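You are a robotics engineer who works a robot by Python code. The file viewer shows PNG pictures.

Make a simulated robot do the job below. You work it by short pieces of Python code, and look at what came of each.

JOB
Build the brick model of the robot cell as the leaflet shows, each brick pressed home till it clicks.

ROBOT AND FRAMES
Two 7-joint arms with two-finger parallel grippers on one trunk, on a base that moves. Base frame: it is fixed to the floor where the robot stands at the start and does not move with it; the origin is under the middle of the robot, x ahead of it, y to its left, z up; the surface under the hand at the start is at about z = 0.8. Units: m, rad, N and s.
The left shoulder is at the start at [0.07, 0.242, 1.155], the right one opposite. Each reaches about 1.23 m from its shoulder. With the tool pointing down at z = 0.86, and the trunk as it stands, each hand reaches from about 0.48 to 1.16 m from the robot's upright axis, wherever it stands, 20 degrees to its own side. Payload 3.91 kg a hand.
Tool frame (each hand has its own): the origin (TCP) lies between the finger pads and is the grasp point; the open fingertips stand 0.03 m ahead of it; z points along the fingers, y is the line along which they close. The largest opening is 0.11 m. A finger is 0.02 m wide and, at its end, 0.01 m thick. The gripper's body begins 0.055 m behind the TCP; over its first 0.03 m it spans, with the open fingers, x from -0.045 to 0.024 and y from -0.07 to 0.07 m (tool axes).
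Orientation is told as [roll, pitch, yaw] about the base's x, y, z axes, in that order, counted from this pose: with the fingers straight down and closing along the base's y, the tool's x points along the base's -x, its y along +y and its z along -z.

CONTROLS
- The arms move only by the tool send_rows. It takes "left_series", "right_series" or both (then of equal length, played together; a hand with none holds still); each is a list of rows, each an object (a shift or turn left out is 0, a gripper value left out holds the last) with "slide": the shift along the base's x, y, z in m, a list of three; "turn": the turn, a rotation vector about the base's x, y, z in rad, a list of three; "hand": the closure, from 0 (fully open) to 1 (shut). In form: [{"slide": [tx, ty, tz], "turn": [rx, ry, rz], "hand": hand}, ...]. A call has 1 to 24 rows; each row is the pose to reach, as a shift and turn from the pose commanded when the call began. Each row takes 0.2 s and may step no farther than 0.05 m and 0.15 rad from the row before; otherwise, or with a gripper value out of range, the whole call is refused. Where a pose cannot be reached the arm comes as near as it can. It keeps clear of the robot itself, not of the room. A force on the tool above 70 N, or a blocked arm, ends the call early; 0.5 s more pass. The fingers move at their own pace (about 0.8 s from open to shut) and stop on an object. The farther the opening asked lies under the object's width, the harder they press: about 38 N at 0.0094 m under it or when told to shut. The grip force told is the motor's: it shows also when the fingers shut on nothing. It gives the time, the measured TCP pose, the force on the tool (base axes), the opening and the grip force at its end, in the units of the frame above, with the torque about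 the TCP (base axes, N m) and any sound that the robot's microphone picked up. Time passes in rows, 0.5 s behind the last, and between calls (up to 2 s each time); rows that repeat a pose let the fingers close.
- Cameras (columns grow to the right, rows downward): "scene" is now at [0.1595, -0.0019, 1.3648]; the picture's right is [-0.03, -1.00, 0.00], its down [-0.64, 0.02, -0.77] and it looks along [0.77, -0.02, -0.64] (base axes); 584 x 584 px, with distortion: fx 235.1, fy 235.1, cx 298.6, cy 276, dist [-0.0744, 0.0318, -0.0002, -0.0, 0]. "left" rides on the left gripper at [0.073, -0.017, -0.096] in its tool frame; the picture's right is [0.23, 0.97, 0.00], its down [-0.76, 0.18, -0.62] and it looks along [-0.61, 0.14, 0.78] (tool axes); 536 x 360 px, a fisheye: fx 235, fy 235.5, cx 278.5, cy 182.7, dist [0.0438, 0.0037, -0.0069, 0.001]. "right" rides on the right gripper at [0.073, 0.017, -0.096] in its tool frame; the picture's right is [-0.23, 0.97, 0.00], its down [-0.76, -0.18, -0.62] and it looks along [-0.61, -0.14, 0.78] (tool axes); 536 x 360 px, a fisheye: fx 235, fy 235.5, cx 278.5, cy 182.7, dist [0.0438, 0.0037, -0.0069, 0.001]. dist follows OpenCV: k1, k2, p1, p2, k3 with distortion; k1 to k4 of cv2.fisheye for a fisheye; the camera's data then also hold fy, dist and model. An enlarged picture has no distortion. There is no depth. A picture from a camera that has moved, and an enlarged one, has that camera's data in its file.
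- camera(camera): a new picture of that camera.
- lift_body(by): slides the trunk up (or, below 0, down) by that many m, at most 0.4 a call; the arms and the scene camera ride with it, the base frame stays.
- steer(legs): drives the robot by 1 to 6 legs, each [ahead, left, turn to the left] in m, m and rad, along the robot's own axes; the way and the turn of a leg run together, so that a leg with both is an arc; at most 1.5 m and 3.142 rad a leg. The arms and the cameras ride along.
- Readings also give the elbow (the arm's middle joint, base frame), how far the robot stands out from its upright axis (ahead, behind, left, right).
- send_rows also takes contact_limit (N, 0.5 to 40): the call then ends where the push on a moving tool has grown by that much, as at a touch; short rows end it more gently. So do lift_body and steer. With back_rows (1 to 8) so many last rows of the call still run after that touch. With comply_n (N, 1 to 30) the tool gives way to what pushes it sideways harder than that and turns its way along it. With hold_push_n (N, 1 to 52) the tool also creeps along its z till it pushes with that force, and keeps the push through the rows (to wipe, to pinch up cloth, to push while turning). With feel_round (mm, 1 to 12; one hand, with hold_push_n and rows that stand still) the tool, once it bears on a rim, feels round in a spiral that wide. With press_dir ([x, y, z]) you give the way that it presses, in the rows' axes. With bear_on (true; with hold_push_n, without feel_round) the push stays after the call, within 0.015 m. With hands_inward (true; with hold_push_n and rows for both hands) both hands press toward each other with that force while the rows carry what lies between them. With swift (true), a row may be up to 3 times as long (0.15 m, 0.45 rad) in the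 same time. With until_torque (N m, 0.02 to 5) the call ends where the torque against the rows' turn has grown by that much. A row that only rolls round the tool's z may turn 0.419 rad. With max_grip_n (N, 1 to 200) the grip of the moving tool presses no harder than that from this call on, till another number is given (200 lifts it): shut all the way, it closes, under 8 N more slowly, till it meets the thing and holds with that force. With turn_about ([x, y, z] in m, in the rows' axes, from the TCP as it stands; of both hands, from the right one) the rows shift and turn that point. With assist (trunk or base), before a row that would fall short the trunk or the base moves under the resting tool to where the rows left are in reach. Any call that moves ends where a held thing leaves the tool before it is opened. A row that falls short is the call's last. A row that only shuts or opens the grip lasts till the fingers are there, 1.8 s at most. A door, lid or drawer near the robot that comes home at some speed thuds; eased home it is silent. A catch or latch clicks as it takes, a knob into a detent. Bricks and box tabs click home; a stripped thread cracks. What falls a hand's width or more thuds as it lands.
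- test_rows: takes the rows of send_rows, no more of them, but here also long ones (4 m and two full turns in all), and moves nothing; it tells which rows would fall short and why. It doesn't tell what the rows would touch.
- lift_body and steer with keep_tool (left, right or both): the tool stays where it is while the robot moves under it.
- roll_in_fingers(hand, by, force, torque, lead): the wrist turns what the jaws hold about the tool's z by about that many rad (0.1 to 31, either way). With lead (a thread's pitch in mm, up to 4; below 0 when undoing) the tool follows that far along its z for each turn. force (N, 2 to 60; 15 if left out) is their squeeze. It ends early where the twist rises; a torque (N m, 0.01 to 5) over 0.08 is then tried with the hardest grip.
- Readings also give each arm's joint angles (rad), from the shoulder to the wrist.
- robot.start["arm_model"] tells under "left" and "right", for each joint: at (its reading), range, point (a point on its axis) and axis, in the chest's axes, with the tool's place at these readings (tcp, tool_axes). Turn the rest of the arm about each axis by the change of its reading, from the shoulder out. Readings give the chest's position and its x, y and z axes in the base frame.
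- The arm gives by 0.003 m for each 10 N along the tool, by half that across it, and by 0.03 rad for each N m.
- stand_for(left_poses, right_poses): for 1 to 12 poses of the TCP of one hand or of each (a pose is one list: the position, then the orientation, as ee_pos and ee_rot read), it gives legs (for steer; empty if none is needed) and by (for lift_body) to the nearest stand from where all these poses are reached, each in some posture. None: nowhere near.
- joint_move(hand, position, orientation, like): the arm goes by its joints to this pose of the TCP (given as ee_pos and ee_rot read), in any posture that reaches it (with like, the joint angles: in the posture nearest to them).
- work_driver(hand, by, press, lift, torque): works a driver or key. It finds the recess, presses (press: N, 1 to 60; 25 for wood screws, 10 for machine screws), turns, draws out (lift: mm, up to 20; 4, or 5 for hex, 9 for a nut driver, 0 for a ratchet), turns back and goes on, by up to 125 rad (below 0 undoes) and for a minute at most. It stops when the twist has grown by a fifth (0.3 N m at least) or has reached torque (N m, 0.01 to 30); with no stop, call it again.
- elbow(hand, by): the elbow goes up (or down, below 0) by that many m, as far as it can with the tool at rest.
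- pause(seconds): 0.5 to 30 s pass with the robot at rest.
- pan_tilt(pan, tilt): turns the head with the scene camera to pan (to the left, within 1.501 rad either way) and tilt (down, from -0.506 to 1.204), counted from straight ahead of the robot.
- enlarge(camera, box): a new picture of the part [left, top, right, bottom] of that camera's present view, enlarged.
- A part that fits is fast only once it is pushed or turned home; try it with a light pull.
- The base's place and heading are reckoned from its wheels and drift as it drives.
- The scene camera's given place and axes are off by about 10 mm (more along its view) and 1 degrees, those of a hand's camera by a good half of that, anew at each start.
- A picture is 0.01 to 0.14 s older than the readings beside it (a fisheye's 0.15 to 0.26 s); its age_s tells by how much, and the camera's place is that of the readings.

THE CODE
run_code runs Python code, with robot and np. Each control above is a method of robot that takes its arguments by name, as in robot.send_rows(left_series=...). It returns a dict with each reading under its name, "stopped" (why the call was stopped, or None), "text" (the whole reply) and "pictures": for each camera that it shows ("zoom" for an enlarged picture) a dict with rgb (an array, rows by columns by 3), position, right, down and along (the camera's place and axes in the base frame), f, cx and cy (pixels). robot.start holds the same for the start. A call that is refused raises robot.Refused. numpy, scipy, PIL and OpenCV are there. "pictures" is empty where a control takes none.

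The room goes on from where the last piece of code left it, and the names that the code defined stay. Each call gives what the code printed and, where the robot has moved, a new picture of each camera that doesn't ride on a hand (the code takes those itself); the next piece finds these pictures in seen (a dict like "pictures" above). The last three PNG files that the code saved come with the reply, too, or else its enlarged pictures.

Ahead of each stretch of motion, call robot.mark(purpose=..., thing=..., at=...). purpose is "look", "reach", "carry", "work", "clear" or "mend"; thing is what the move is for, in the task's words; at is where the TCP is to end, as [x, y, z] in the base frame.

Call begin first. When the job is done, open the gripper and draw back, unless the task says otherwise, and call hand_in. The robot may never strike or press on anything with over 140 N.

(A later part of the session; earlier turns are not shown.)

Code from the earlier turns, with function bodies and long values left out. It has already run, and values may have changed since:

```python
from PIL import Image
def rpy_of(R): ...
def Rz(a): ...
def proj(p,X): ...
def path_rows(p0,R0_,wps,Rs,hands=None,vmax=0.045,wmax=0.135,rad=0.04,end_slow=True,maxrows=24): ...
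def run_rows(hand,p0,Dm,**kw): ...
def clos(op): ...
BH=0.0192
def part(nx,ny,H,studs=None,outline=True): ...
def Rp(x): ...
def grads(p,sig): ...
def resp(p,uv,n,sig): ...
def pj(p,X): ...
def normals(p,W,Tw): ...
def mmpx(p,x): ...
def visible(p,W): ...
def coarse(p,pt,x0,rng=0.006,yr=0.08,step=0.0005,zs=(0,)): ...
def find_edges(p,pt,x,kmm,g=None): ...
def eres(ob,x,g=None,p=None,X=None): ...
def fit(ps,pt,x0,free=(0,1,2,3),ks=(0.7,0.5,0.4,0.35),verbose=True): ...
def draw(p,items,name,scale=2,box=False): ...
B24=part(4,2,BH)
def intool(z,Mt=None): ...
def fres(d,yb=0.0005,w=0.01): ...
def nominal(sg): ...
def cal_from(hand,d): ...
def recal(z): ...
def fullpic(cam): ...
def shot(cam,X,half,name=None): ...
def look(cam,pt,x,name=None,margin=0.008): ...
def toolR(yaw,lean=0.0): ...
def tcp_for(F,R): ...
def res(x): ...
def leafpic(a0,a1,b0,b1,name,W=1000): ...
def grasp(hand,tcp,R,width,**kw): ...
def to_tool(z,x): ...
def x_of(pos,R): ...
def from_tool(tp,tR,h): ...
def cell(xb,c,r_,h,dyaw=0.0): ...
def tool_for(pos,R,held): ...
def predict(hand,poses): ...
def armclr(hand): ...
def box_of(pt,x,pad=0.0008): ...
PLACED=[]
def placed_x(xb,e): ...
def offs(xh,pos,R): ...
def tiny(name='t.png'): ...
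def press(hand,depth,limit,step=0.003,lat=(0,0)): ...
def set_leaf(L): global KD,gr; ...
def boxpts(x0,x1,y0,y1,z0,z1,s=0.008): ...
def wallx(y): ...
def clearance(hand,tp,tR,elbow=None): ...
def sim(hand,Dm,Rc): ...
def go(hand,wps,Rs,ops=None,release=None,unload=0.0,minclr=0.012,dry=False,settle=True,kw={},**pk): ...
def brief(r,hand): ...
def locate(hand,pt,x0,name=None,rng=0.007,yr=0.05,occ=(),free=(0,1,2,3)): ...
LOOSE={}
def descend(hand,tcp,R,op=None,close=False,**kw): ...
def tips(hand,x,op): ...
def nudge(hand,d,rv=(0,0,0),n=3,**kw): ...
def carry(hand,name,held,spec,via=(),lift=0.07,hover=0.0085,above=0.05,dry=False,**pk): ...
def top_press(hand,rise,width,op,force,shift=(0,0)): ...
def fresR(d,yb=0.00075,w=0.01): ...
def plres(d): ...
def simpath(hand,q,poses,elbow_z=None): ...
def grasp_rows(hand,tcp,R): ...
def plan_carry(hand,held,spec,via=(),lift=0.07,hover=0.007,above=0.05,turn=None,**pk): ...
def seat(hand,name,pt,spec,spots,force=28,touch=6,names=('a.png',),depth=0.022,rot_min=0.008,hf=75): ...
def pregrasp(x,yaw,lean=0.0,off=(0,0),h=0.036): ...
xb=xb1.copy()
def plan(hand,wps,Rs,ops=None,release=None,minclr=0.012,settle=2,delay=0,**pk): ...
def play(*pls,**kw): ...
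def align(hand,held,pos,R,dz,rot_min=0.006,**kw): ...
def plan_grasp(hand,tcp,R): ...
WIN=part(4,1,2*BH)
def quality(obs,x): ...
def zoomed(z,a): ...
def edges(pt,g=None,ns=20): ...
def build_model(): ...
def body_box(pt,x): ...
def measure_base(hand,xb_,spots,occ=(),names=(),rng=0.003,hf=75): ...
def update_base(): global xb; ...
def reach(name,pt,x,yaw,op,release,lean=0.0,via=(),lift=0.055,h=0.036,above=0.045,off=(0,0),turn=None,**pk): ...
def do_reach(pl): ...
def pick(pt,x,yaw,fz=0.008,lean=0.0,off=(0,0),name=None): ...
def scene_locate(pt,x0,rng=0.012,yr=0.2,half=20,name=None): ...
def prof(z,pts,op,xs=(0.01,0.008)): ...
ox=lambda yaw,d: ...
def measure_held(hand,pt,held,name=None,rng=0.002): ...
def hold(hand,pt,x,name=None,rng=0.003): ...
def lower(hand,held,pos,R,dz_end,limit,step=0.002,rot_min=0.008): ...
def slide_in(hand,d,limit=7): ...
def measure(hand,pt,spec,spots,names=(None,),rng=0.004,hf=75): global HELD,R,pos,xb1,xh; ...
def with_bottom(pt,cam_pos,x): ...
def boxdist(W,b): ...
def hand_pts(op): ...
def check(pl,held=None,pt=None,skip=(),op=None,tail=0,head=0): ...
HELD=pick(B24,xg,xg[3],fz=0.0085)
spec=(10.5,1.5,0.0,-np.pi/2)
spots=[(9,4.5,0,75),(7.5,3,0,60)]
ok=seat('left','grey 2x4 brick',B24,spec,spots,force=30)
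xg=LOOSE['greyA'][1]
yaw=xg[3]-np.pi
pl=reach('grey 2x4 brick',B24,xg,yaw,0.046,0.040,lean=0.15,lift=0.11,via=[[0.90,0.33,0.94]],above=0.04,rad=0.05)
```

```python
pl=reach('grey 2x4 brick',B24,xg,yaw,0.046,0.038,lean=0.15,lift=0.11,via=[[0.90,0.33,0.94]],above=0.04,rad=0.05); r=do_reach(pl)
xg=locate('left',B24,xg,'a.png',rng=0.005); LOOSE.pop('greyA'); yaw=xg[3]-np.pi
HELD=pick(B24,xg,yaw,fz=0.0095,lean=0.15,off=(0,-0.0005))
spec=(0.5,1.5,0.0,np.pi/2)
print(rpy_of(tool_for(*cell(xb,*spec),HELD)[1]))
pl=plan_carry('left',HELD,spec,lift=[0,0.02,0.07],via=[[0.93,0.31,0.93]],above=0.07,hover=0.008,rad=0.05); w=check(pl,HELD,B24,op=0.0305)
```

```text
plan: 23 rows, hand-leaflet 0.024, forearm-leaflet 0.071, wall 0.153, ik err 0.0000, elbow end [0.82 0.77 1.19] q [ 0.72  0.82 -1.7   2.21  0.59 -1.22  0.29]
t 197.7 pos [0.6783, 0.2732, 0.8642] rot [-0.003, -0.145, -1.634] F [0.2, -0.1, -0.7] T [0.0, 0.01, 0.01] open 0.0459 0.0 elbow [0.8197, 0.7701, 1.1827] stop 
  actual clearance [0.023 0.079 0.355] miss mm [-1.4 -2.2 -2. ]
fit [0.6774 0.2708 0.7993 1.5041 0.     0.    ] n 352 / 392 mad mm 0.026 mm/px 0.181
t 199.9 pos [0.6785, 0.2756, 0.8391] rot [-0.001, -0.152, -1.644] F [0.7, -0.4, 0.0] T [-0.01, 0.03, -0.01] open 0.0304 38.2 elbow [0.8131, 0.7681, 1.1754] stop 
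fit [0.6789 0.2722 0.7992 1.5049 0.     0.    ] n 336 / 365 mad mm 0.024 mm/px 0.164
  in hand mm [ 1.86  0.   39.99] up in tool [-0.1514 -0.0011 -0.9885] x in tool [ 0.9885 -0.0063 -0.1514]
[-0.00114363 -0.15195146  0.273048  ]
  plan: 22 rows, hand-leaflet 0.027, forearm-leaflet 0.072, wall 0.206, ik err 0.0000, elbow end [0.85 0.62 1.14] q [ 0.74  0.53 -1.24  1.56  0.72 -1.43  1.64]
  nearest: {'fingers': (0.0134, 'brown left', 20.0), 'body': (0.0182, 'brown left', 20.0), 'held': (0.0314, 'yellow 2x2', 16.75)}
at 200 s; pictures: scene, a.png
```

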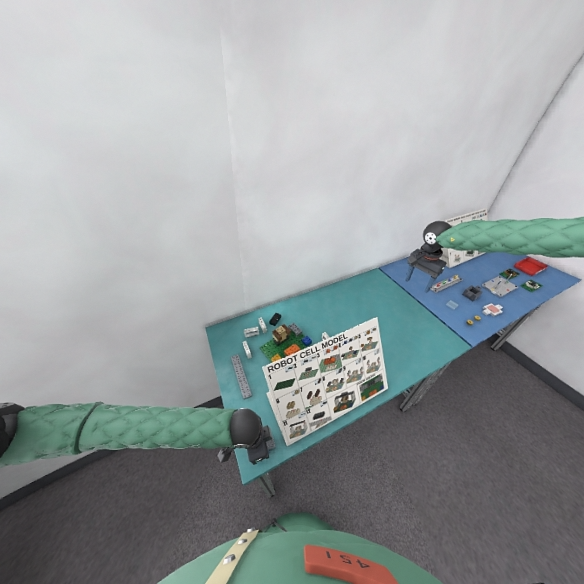

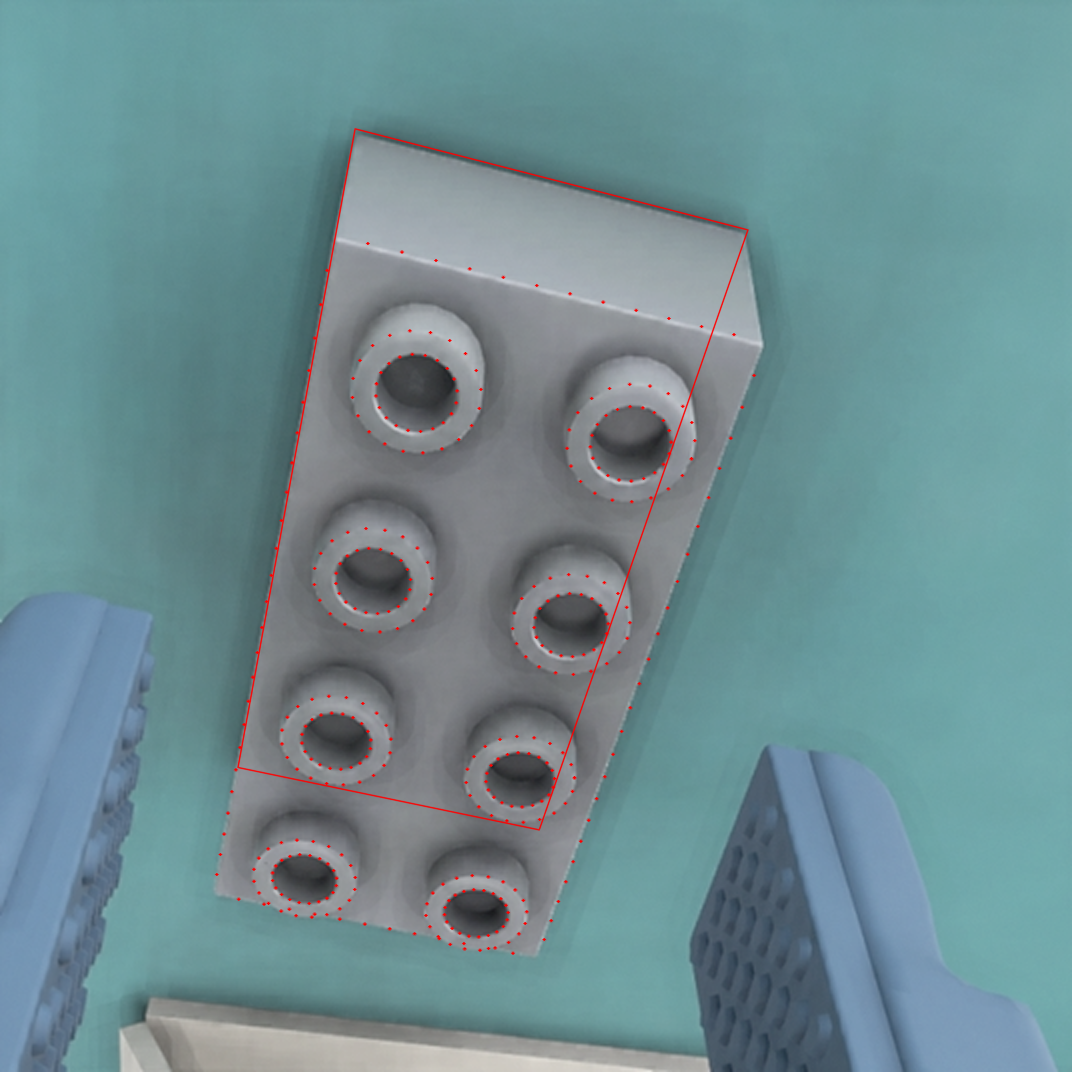

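```python
robot.mark(purpose='carry',thing='grey 2x4 brick',at=pl['at']); r=play(pl)
spots=[(2.5,4,0,75),(1,5,0.01,70)]
measure('left',B24,spec,spots,names=(None,'b.png'))
ok=seat('left','grey 2x4 brick',B24,spec,spots,force=30)
if ok: PLACED.append(('grey left',B24,*spec)); update_base()
```

```text
t 204.4 pos [1.0089, 0.1562, 0.8548] rot [0.004, -0.153, 0.274] F [0.1, 0.0, 0.1] T [0.02, 0.0, 0.03] open 0.0304 37.4 elbow [0.8436, 0.629, 1.1403] stop 
  actual clearance [0.096 0.113 0.207] miss mm [-1.   0.9  1.2]
fit [ 1.0142  0.1586  0.8146 -2.8623  0.0012 -0.0016] n 341 / 380 mad mm 0.029 mm/px 0.168
  slip mm [-0.18 -0.08  0.25] rot [ 0.0036 -0.0013  0.0004]
  plate [ 1.0067  0.0727  0.7986  1.8511 -0.0006  0.0007] quality 0.71
offset mm [ 1.1  -0.2  -9.66] rot [-0.0018  0.0023  0.001 ]
t 205.9 pos [1.0118, 0.1564, 0.8491] rot [0.004, -0.155, 0.272] F [0.7, -0.3, 2.3] T [0.03, -0.02, -0.04] open 0.0304 37.8 elbow [0.8426, 0.6282, 1.1351] stop stopped in row 5 (left hand): the force on the tool changed by as much as w
fit [ 1.0164  0.1582  0.8094 -2.863   0.0004 -0.0042] n 347 / 380 mad mm 0.027 mm/px 0.165
  slip mm [ 0.03  0.03 -0.11] rot [-0.0002 -0.0003 -0.    ]
  plate [ 1.0075  0.0723  0.8     1.8496 -0.0019 -0.001 ] quality 0.69
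offset mm [-0.19 -0.09 -3.19] rot [-0.0023  0.0032  0.0003]
t 207.9 pos [1.0125, 0.1552, 0.8455] rot [0.002, -0.157, 0.274] F [1.2, -0.3, 2.3] T [0.03, -0.08, 0.01] open 0.0304 37.9 elbow [0.8419, 0.6257, 1.1321] stop stopped in row 8 (left hand): the force on the tool changed by as much as w
  >> ['heard: click']
fit [ 1.0172  0.157   0.8058 -2.8619  0.0031 -0.0021] n 346 / 380 mad mm 0.024 mm/px 0.168
  slip mm [ 0.01  0.01 -0.02] rot [0.0002 0.0025 0.0002]
  plate [ 1.0084  0.0712  0.7995  1.8508  0.     -0.0003] quality 0.72
offset mm [-0.23 -0.09  0.08] rot [-0.003   0.0018  0.0003]
clicked True
at 208 s; pictures: scene, b.png, a.png
```

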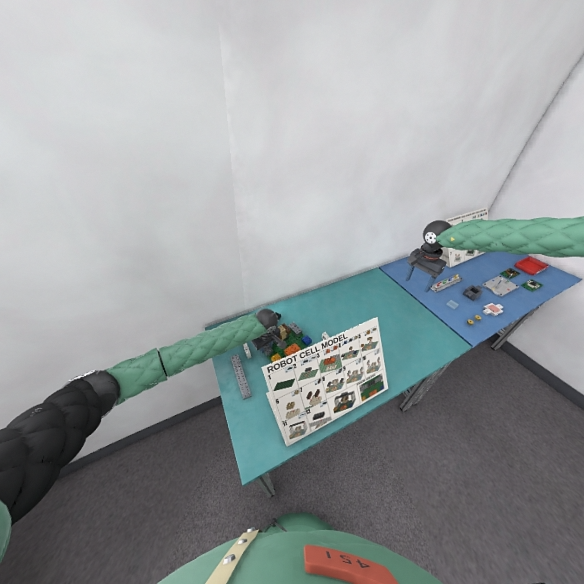

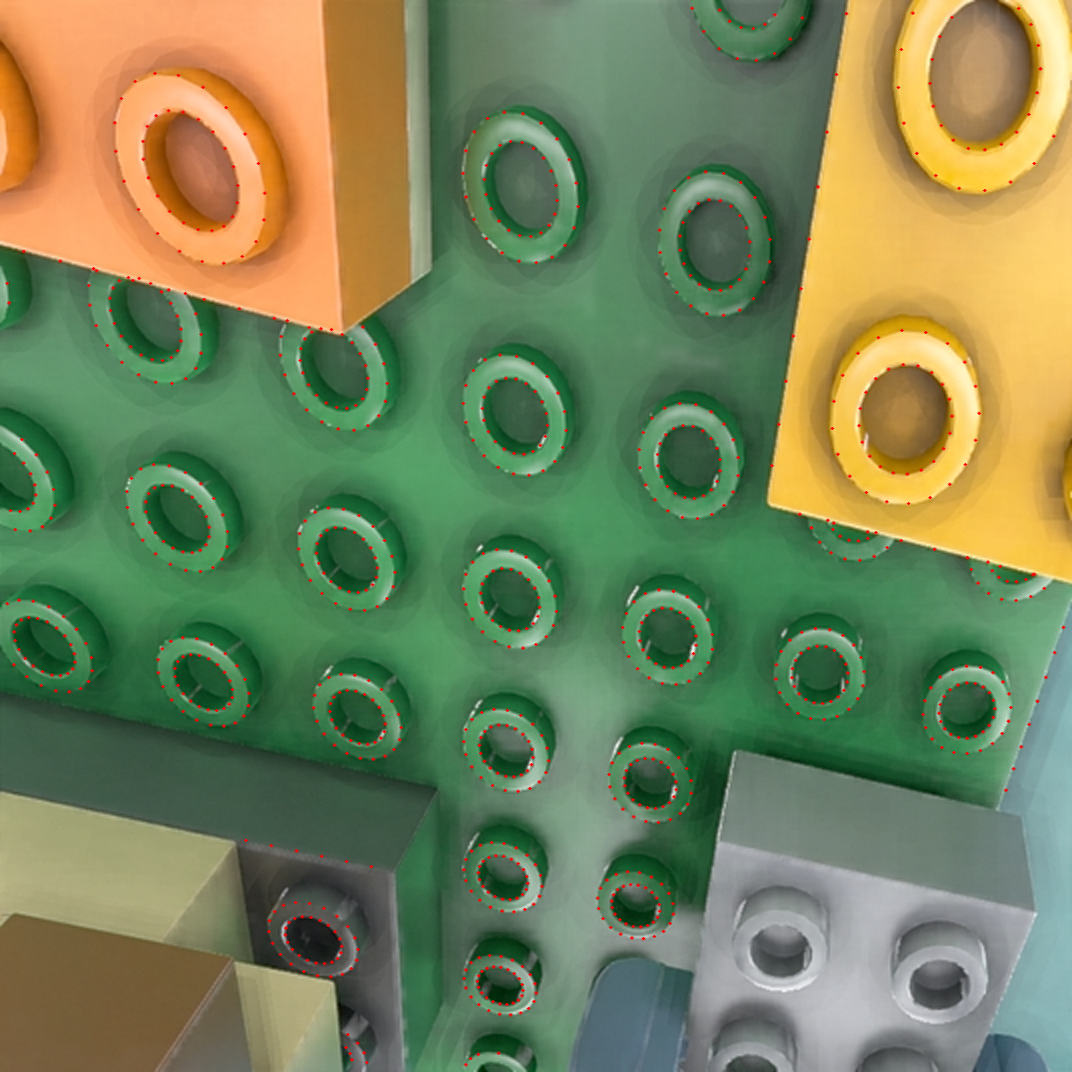

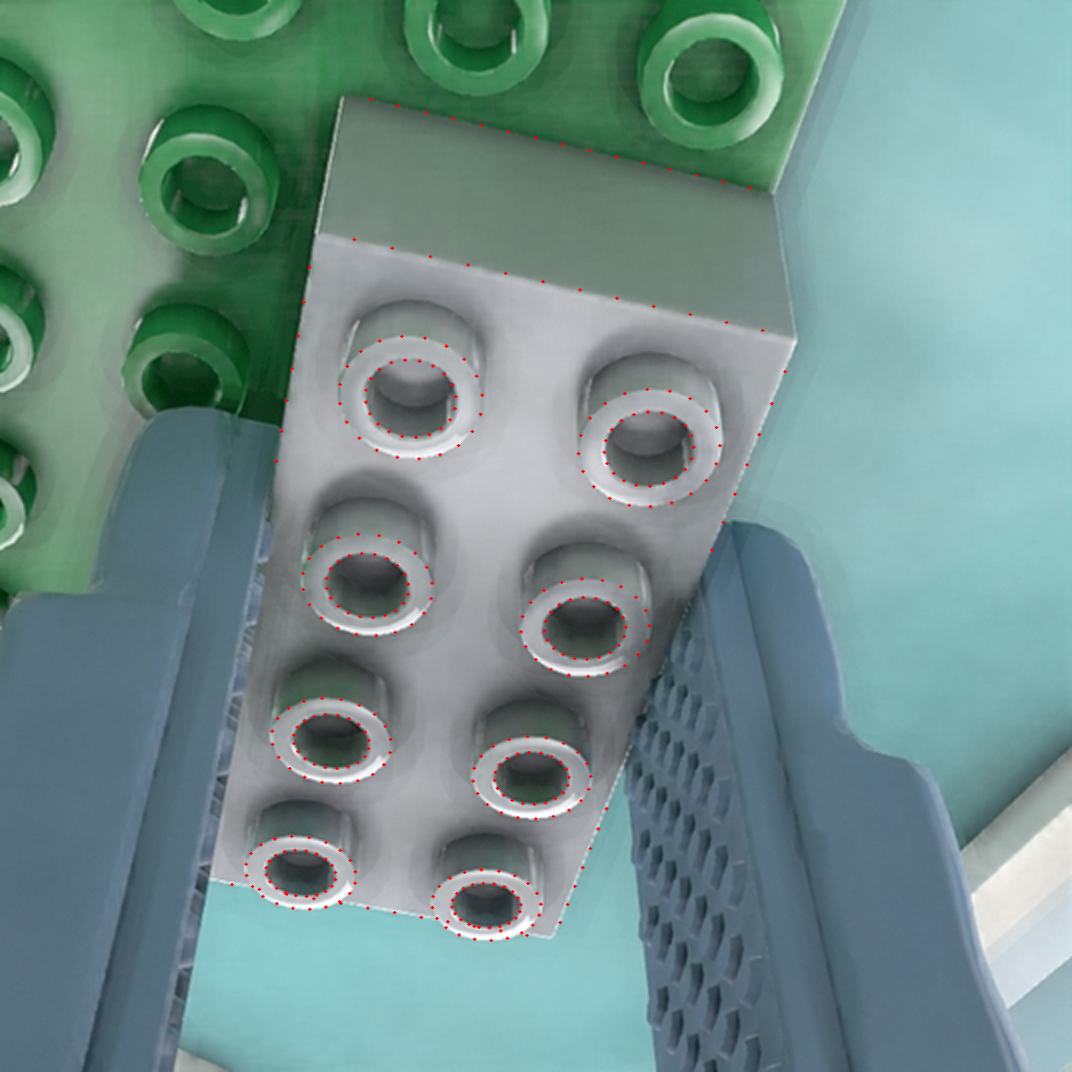

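```python
import inspect
z=fullpic('scene'); Image.fromarray(z['rgb']).resize((1168,1168),Image.LANCZOS).save('s.png')
print(proj(z,np.array([[0.647,0.207,0.8],[0.669,-0.216,0.8],[0.794,0.216,1.074],[0.815,-0.207,1.067]])))
z2=shot('scene',[1.03,0.12,0.82],60,'t.png')
zl=fullpic('left'); Image.fromarray(zl['rgb']).resize((1072,720),Image.LANCZOS).save('l.png')
import os; print(sorted(os.listdir('.')))
```

```text
[[287.32869343 447.45924016]
 [387.58946499 388.28917641]
 [261.85971395 367.24285637]
 [377.30687379 317.06093509]]
['.link', '.mark', '.new', '.shown', 'a.png', 'b.png', 'c.png', 'l.png', 'leaf.png', 'left.png', 'now.json', 'pics', 'printed.txt', 'right.png', 's.png', 't.png']
at 208 s; pictures: s.png, t.png, l.png
```

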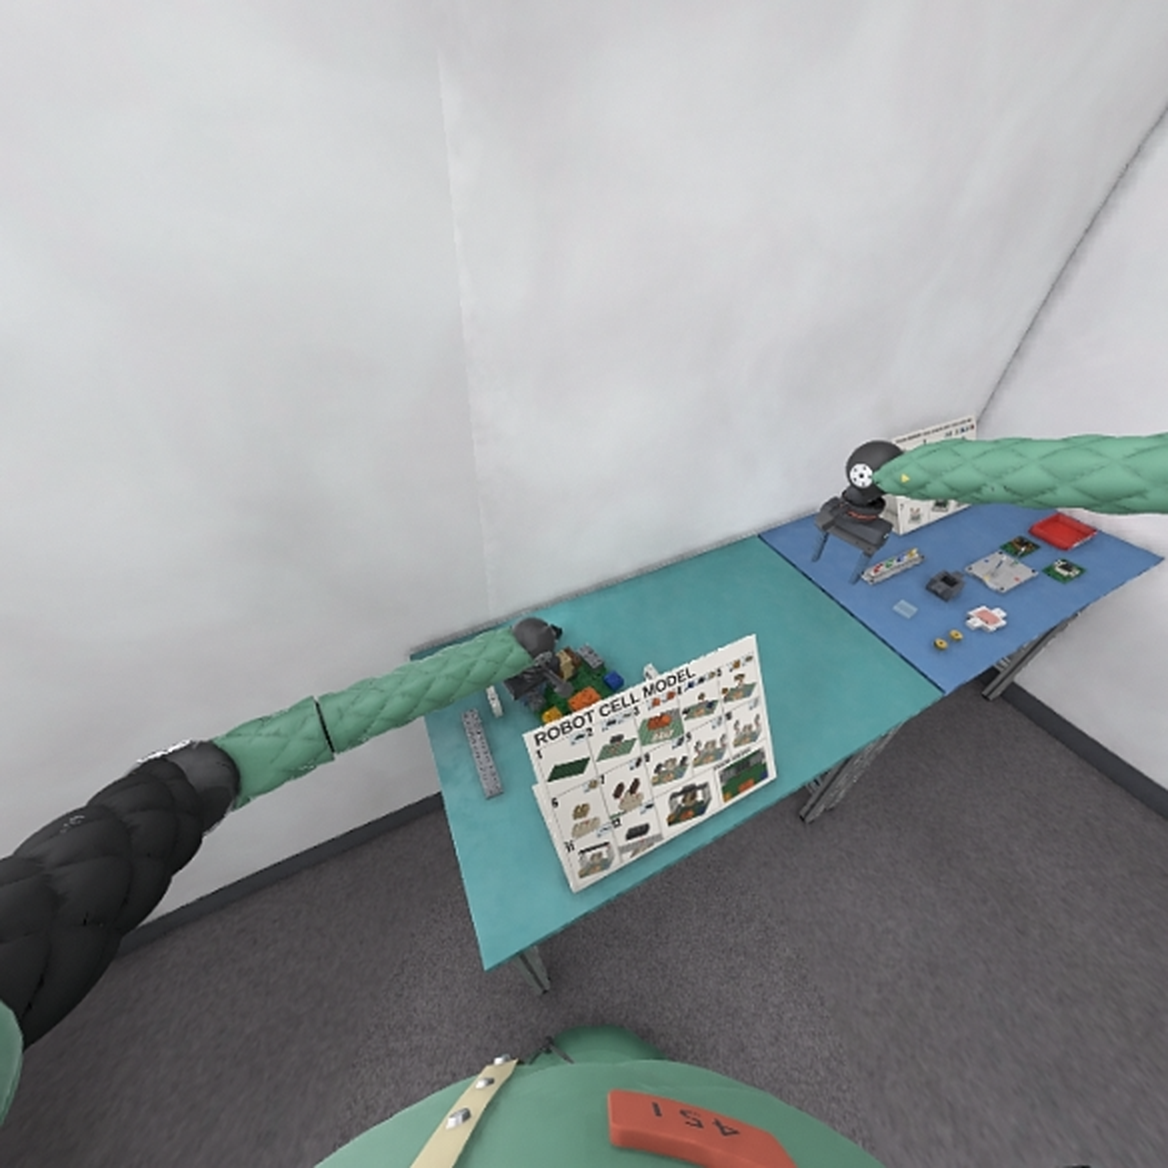

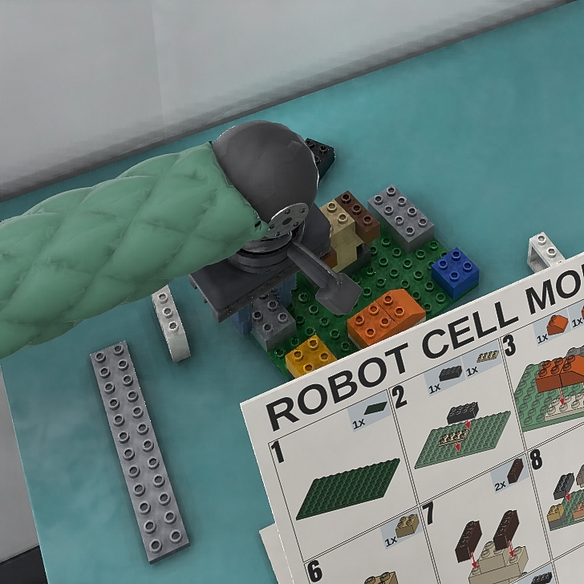

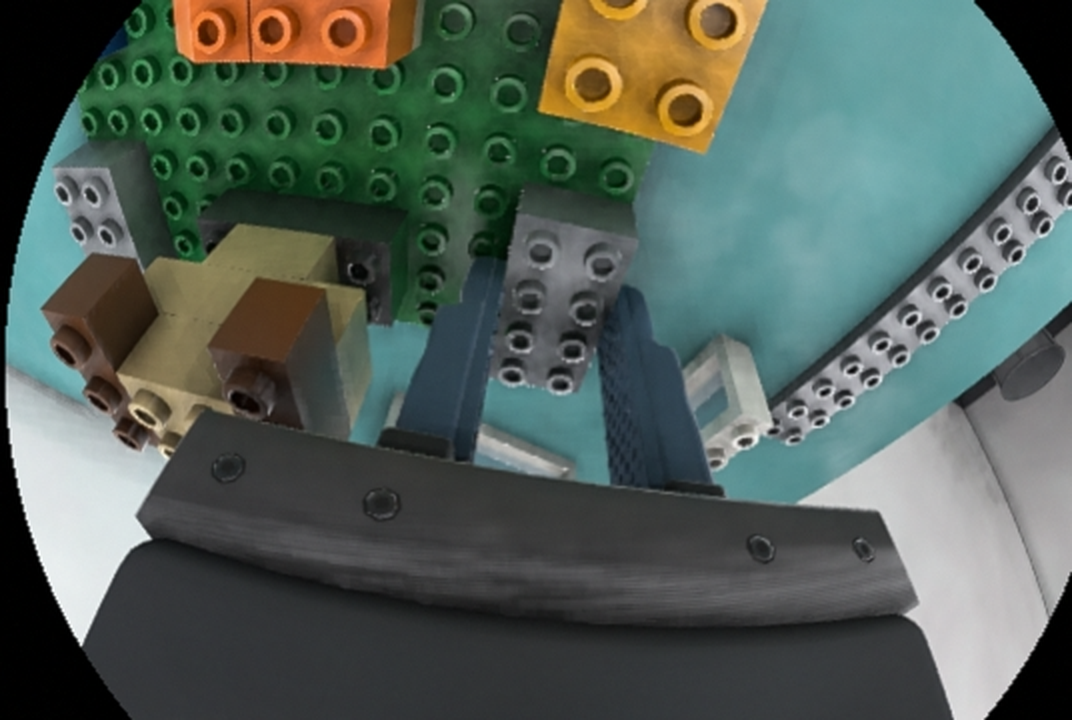

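View /leaf.png

```text
The path /leaf.png does not exist. Please provide a valid path.
```

```python
print(os.getcwd(), sorted(os.listdir('pics'))[:10], len(os.listdir('pics')))
for n,b in zip('abc',[[342,345,392,395],[325,372,390,437],[280,398,340,458]]):
    z=robot.enlarge(camera='scene',box=b)['pictures']['zoom']; Image.fromarray(z['rgb']).resize((1000,1000),Image.BICUBIC).save(n+'.png')
```

```text
/workdir/runs/start0 ['000_left.json', '000_left.png', '000_right.json', '000_right.png', '000_scene.json', '000_scene.png', '001_scene.json', '001_scene.png', '002_zoom.json', '002_zoom.png'] 1956
at 208 s; pictures: a.png, b.png, c.png
```

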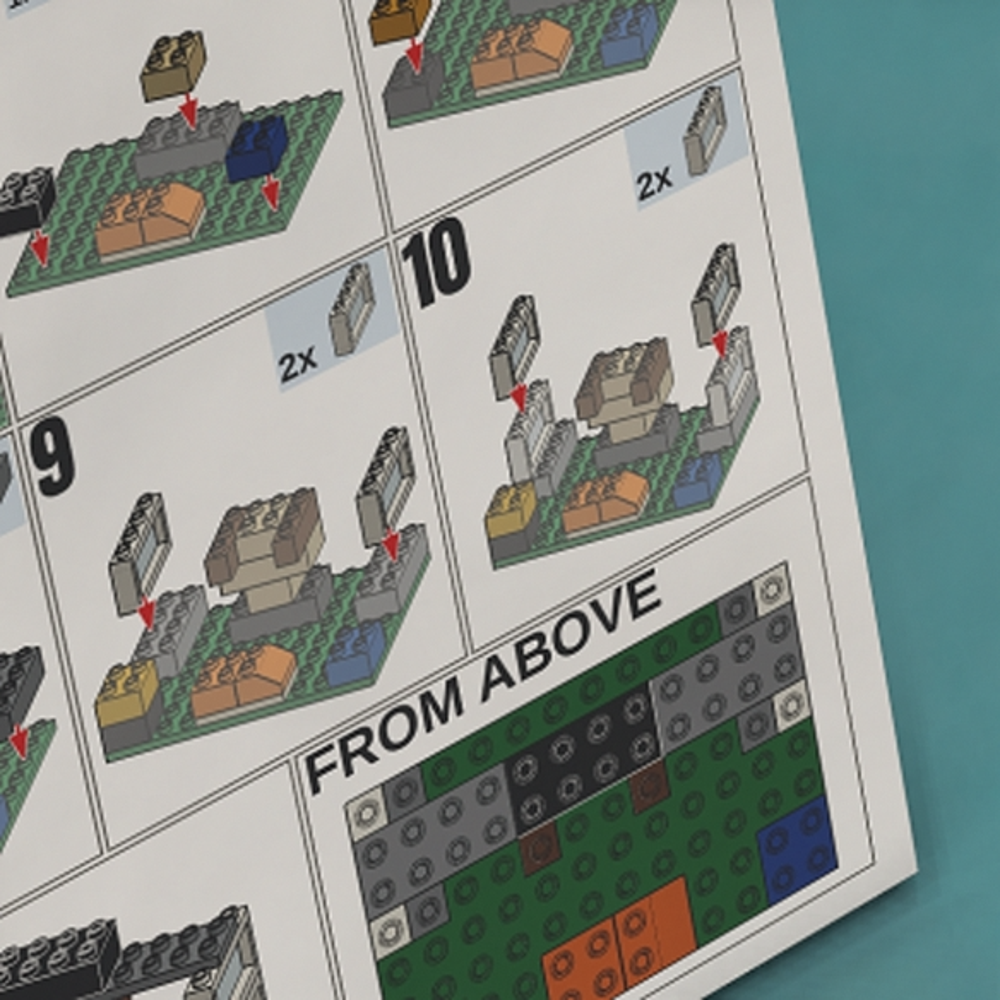

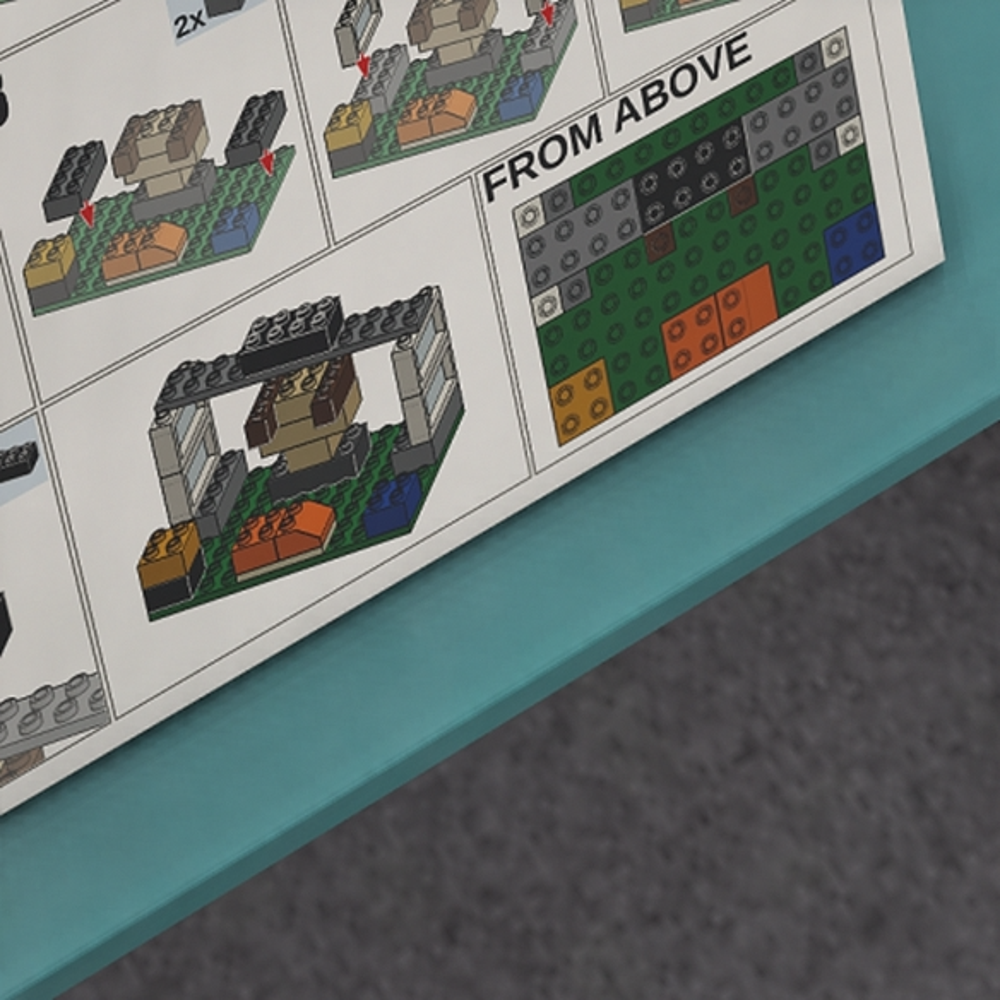

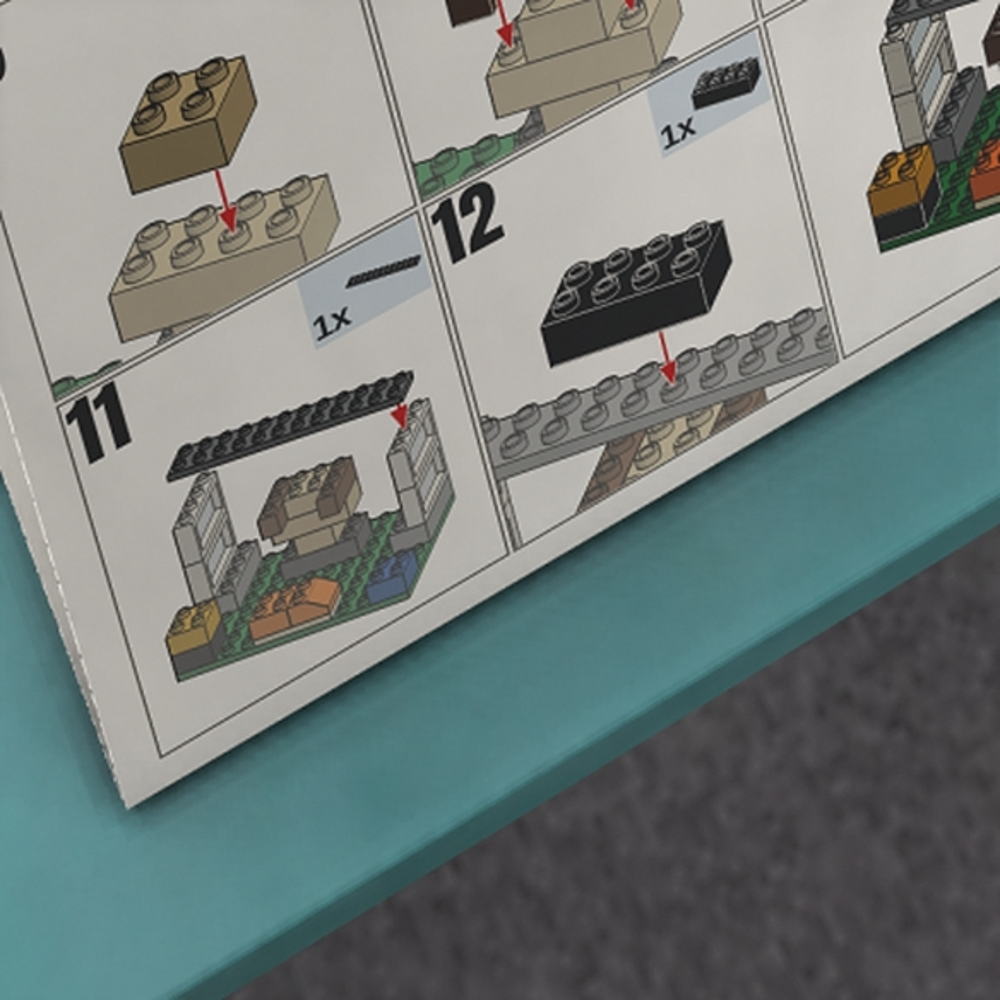

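```python
x=LOOSE['winA'][1]
z=shot('left',x[:3]+[0,0,0.02],45,'a.png')
```

```text
at 208 s; pictures: a.png
```

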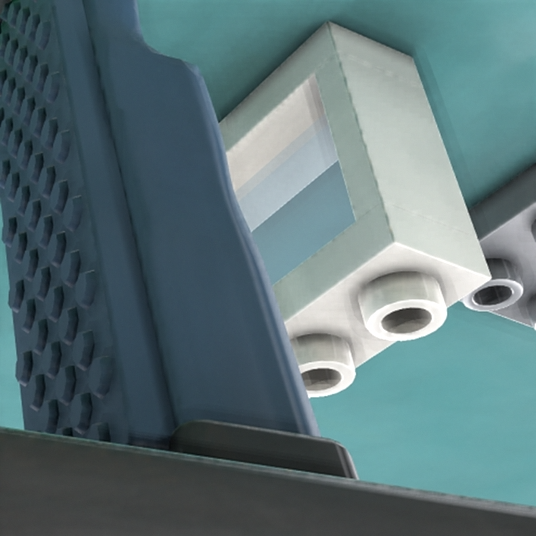

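```python
x=LOOSE['winA'][1]
pl=reach('window',WIN,x,x[3],0.038,0.038,lift=0.05,h=0.047,above=0.025,rad=0.03)
w=check(pl,skip=('grey left',)); check(pl,skip=('grey left','winA'))
print(pl['D'].round(3))
```

```text
plan: 9 rows, hand-leaflet 0.101, forearm-leaflet 0.115, wall 0.166, ik err 0.0000, elbow end [0.85 0.69 1.17] q [ 0.75  0.67 -1.2   1.59  0.95 -1.4   1.29]
  nearest: {'fingers': (0.0046, 'brown left', 1.0), 'body': (0.0101, 'brown left', 0.0)}
  nearest: {'fingers': (0.0046, 'brown left', 1.0), 'body': (0.0101, 'brown left', 0.0)}
[[ 1.013  0.156  0.846  0.     0.     0.     0.655]
 [ 1.013  0.156  0.864  0.     0.     0.     0.655]
 [ 1.017  0.166  0.892 -0.004  0.02  -0.029  0.655]
 [ 1.029  0.2    0.899 -0.017  0.087 -0.128  0.655]
 [ 1.039  0.225  0.898 -0.027  0.138 -0.202  0.655]
 [ 1.042  0.233  0.885 -0.03   0.153 -0.226  0.655]
 [ 1.042  0.233  0.878 -0.03   0.153 -0.226  0.655]
 [ 1.042  0.233  0.877 -0.03   0.153 -0.226  0.655]
 [ 1.042  0.233  0.877 -0.03   0.153 -0.226  0.655]
 [ 1.042  0.233  0.877 -0.03   0.153 -0.226  0.655]]
at 208 s; pictures: none, as the robot has not moved
```

```python
r=do_reach(pl)
x=locate('left',WIN,LOOSE['winA'][1],'a.png',rng=0.005); print((x-LOOSE['winA'][1]).round(4))
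zl=fullpic('left'); Image.fromarray(zl['rgb']).resize((1072,720),Image.LANCZOS).save('l.png')
```

```text
t 210.7 pos [1.0387, 0.2332, 0.8758] rot [0.0, 0.002, 0.052] F [-0.1, -0.3, 0.1] T [-0.02, -0.03, 0.01] open 0.0385 0.1 elbow [0.8481, 0.6945, 1.1692] stop 
  actual clearance [0.158 0.186 0.169] miss mm [-2.5  1.5 -1. ]
fit [1.0426 0.2348 0.7999 0.0459 0.     0.    ] n 199 / 220 mad mm 0.040 mm/px 0.197
[ 0.0008  0.0016  0.0017 -0.0022  0.      0.    ]
at 211 s; pictures: scene, a.png, l.png
```

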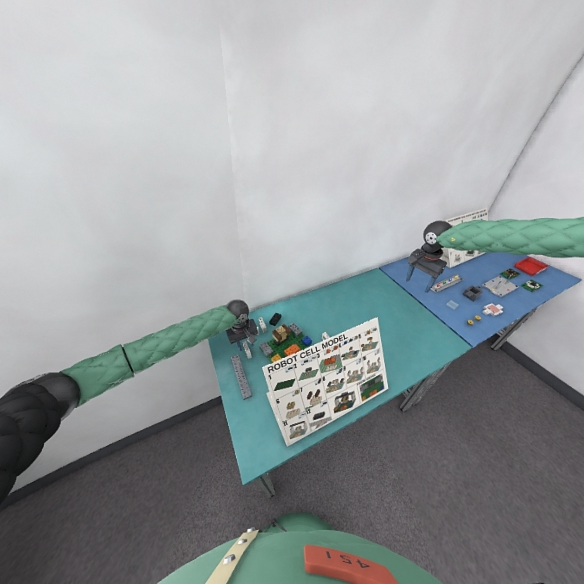

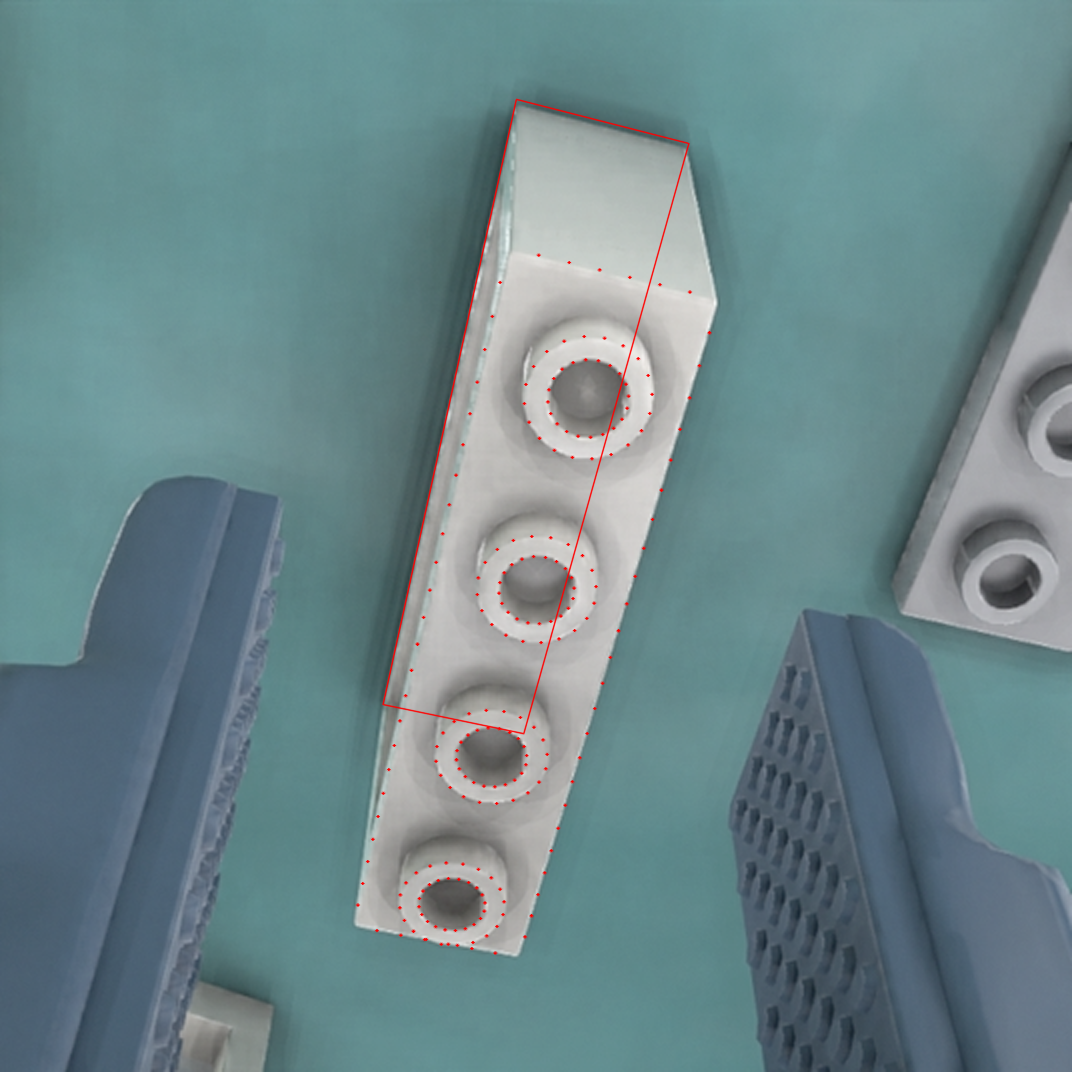

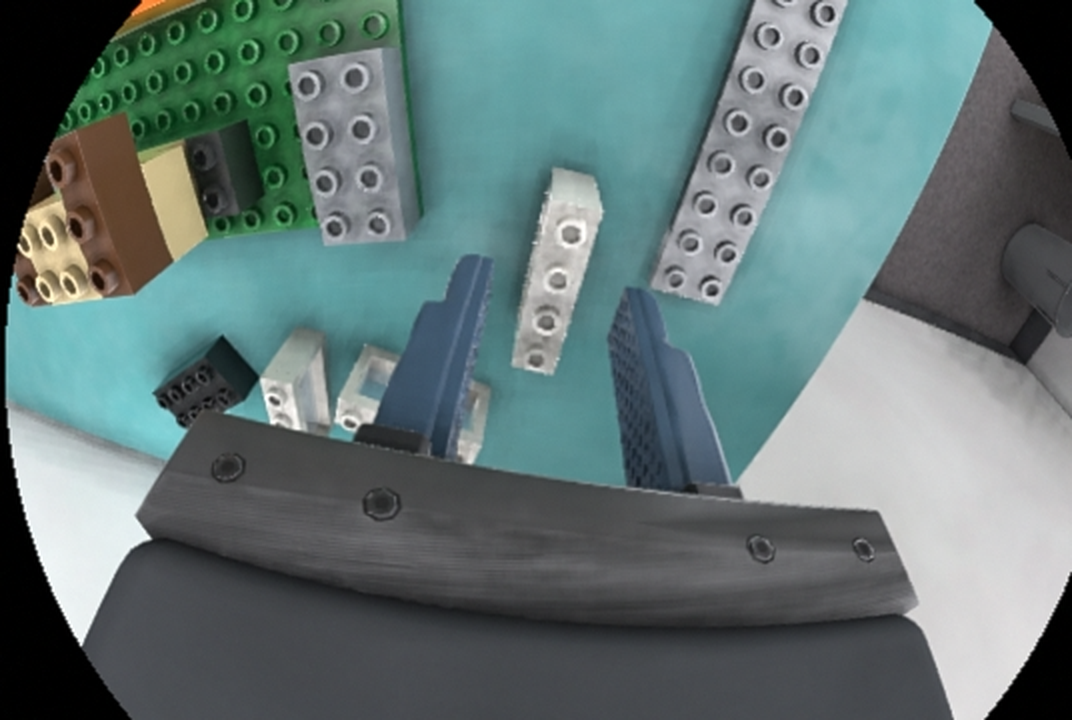

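```python
LOOSE.pop('winA'); HELD=pick(WIN,x,x[3],fz=0.0075,name='a.png')
xh,H2=measure_held('left',WIN,HELD,'b.png'); print(xh.round(4),(H2[0]*1000).round(2))
spec=(0,1.5,BH,-np.pi/2); print(rpy_of(tool_for(*cell(xb,*spec),HELD)[1]))
pl=plan_carry('left',HELD,spec,lift=0.05,above=0.02,hover=0.008,rad=0.025); check(pl,HELD,WIN,op=0.016); print(pl['D'].round(3))
```

```text
t 212.6 pos [1.044, 0.2329, 0.8363] rot [0.002, 0.004, 0.044] F [-0.1, 0.2, 0.0] T [-0.03, 0.02, 0.02] open 0.0144 37.7 elbow [0.8445, 0.6833, 1.1572] stop 
fit [1.0418 0.2337 0.8    0.0429 0.     0.    ] n 138 / 173 mad mm 0.056 mm/px 0.188
  in hand mm [ 1.42  0.08 37.7 ] up in tool [ 0.0031  0.0002 -1.    ] x in tool [-1.     -0.0013 -0.0031]
fit [ 1.0424  0.2326  0.7997  0.0443 -0.0297 -0.0069] n 152 / 183 mad mm 0.042 mm/px 0.231
[ 1.0424  0.2326  0.7997  0.0443 -0.0297 -0.0069] [ 0.96 -1.1  38.01]
[0.00022641 0.00307089 0.28086475]
  plan: 9 rows, hand-leaflet 0.122, forearm-leaflet 0.142, wall 0.164, ik err 0.0000, elbow end [0.85 0.63 1.14] q [ 0.74  0.55 -1.18  1.55  0.89 -1.45  1.57]
  nearest: {'fingers': (0.0109, 'grey left', 7.0), 'body': (0.0389, 'brown left', 9.0), 'held': (0.0138, 'grey left', 4.75)}
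[[ 1.043  0.234  0.854  0.     0.     0.     1.   ]
 [ 1.041  0.228  0.882 -0.    -0.     0.02   1.   ]
 [ 1.029  0.198  0.889 -0.    -0.     0.125  1.   ]
 [ 1.019  0.174  0.889 -0.    -0.     0.207  1.   ]
 [ 1.015  0.165  0.878 -0.    -0.     0.237  1.   ]
 [ 1.015  0.165  0.871 -0.    -0.     0.237  1.   ]
 [ 1.015  0.165  0.871 -0.    -0.     0.237  1.   ]
 [ 1.015  0.165  0.871 -0.    -0.     0.237  1.   ]
 [ 1.015  0.165  0.871 -0.    -0.     0.237  1.   ]]
at 213 s; pictures: scene, a.png, b.png
```

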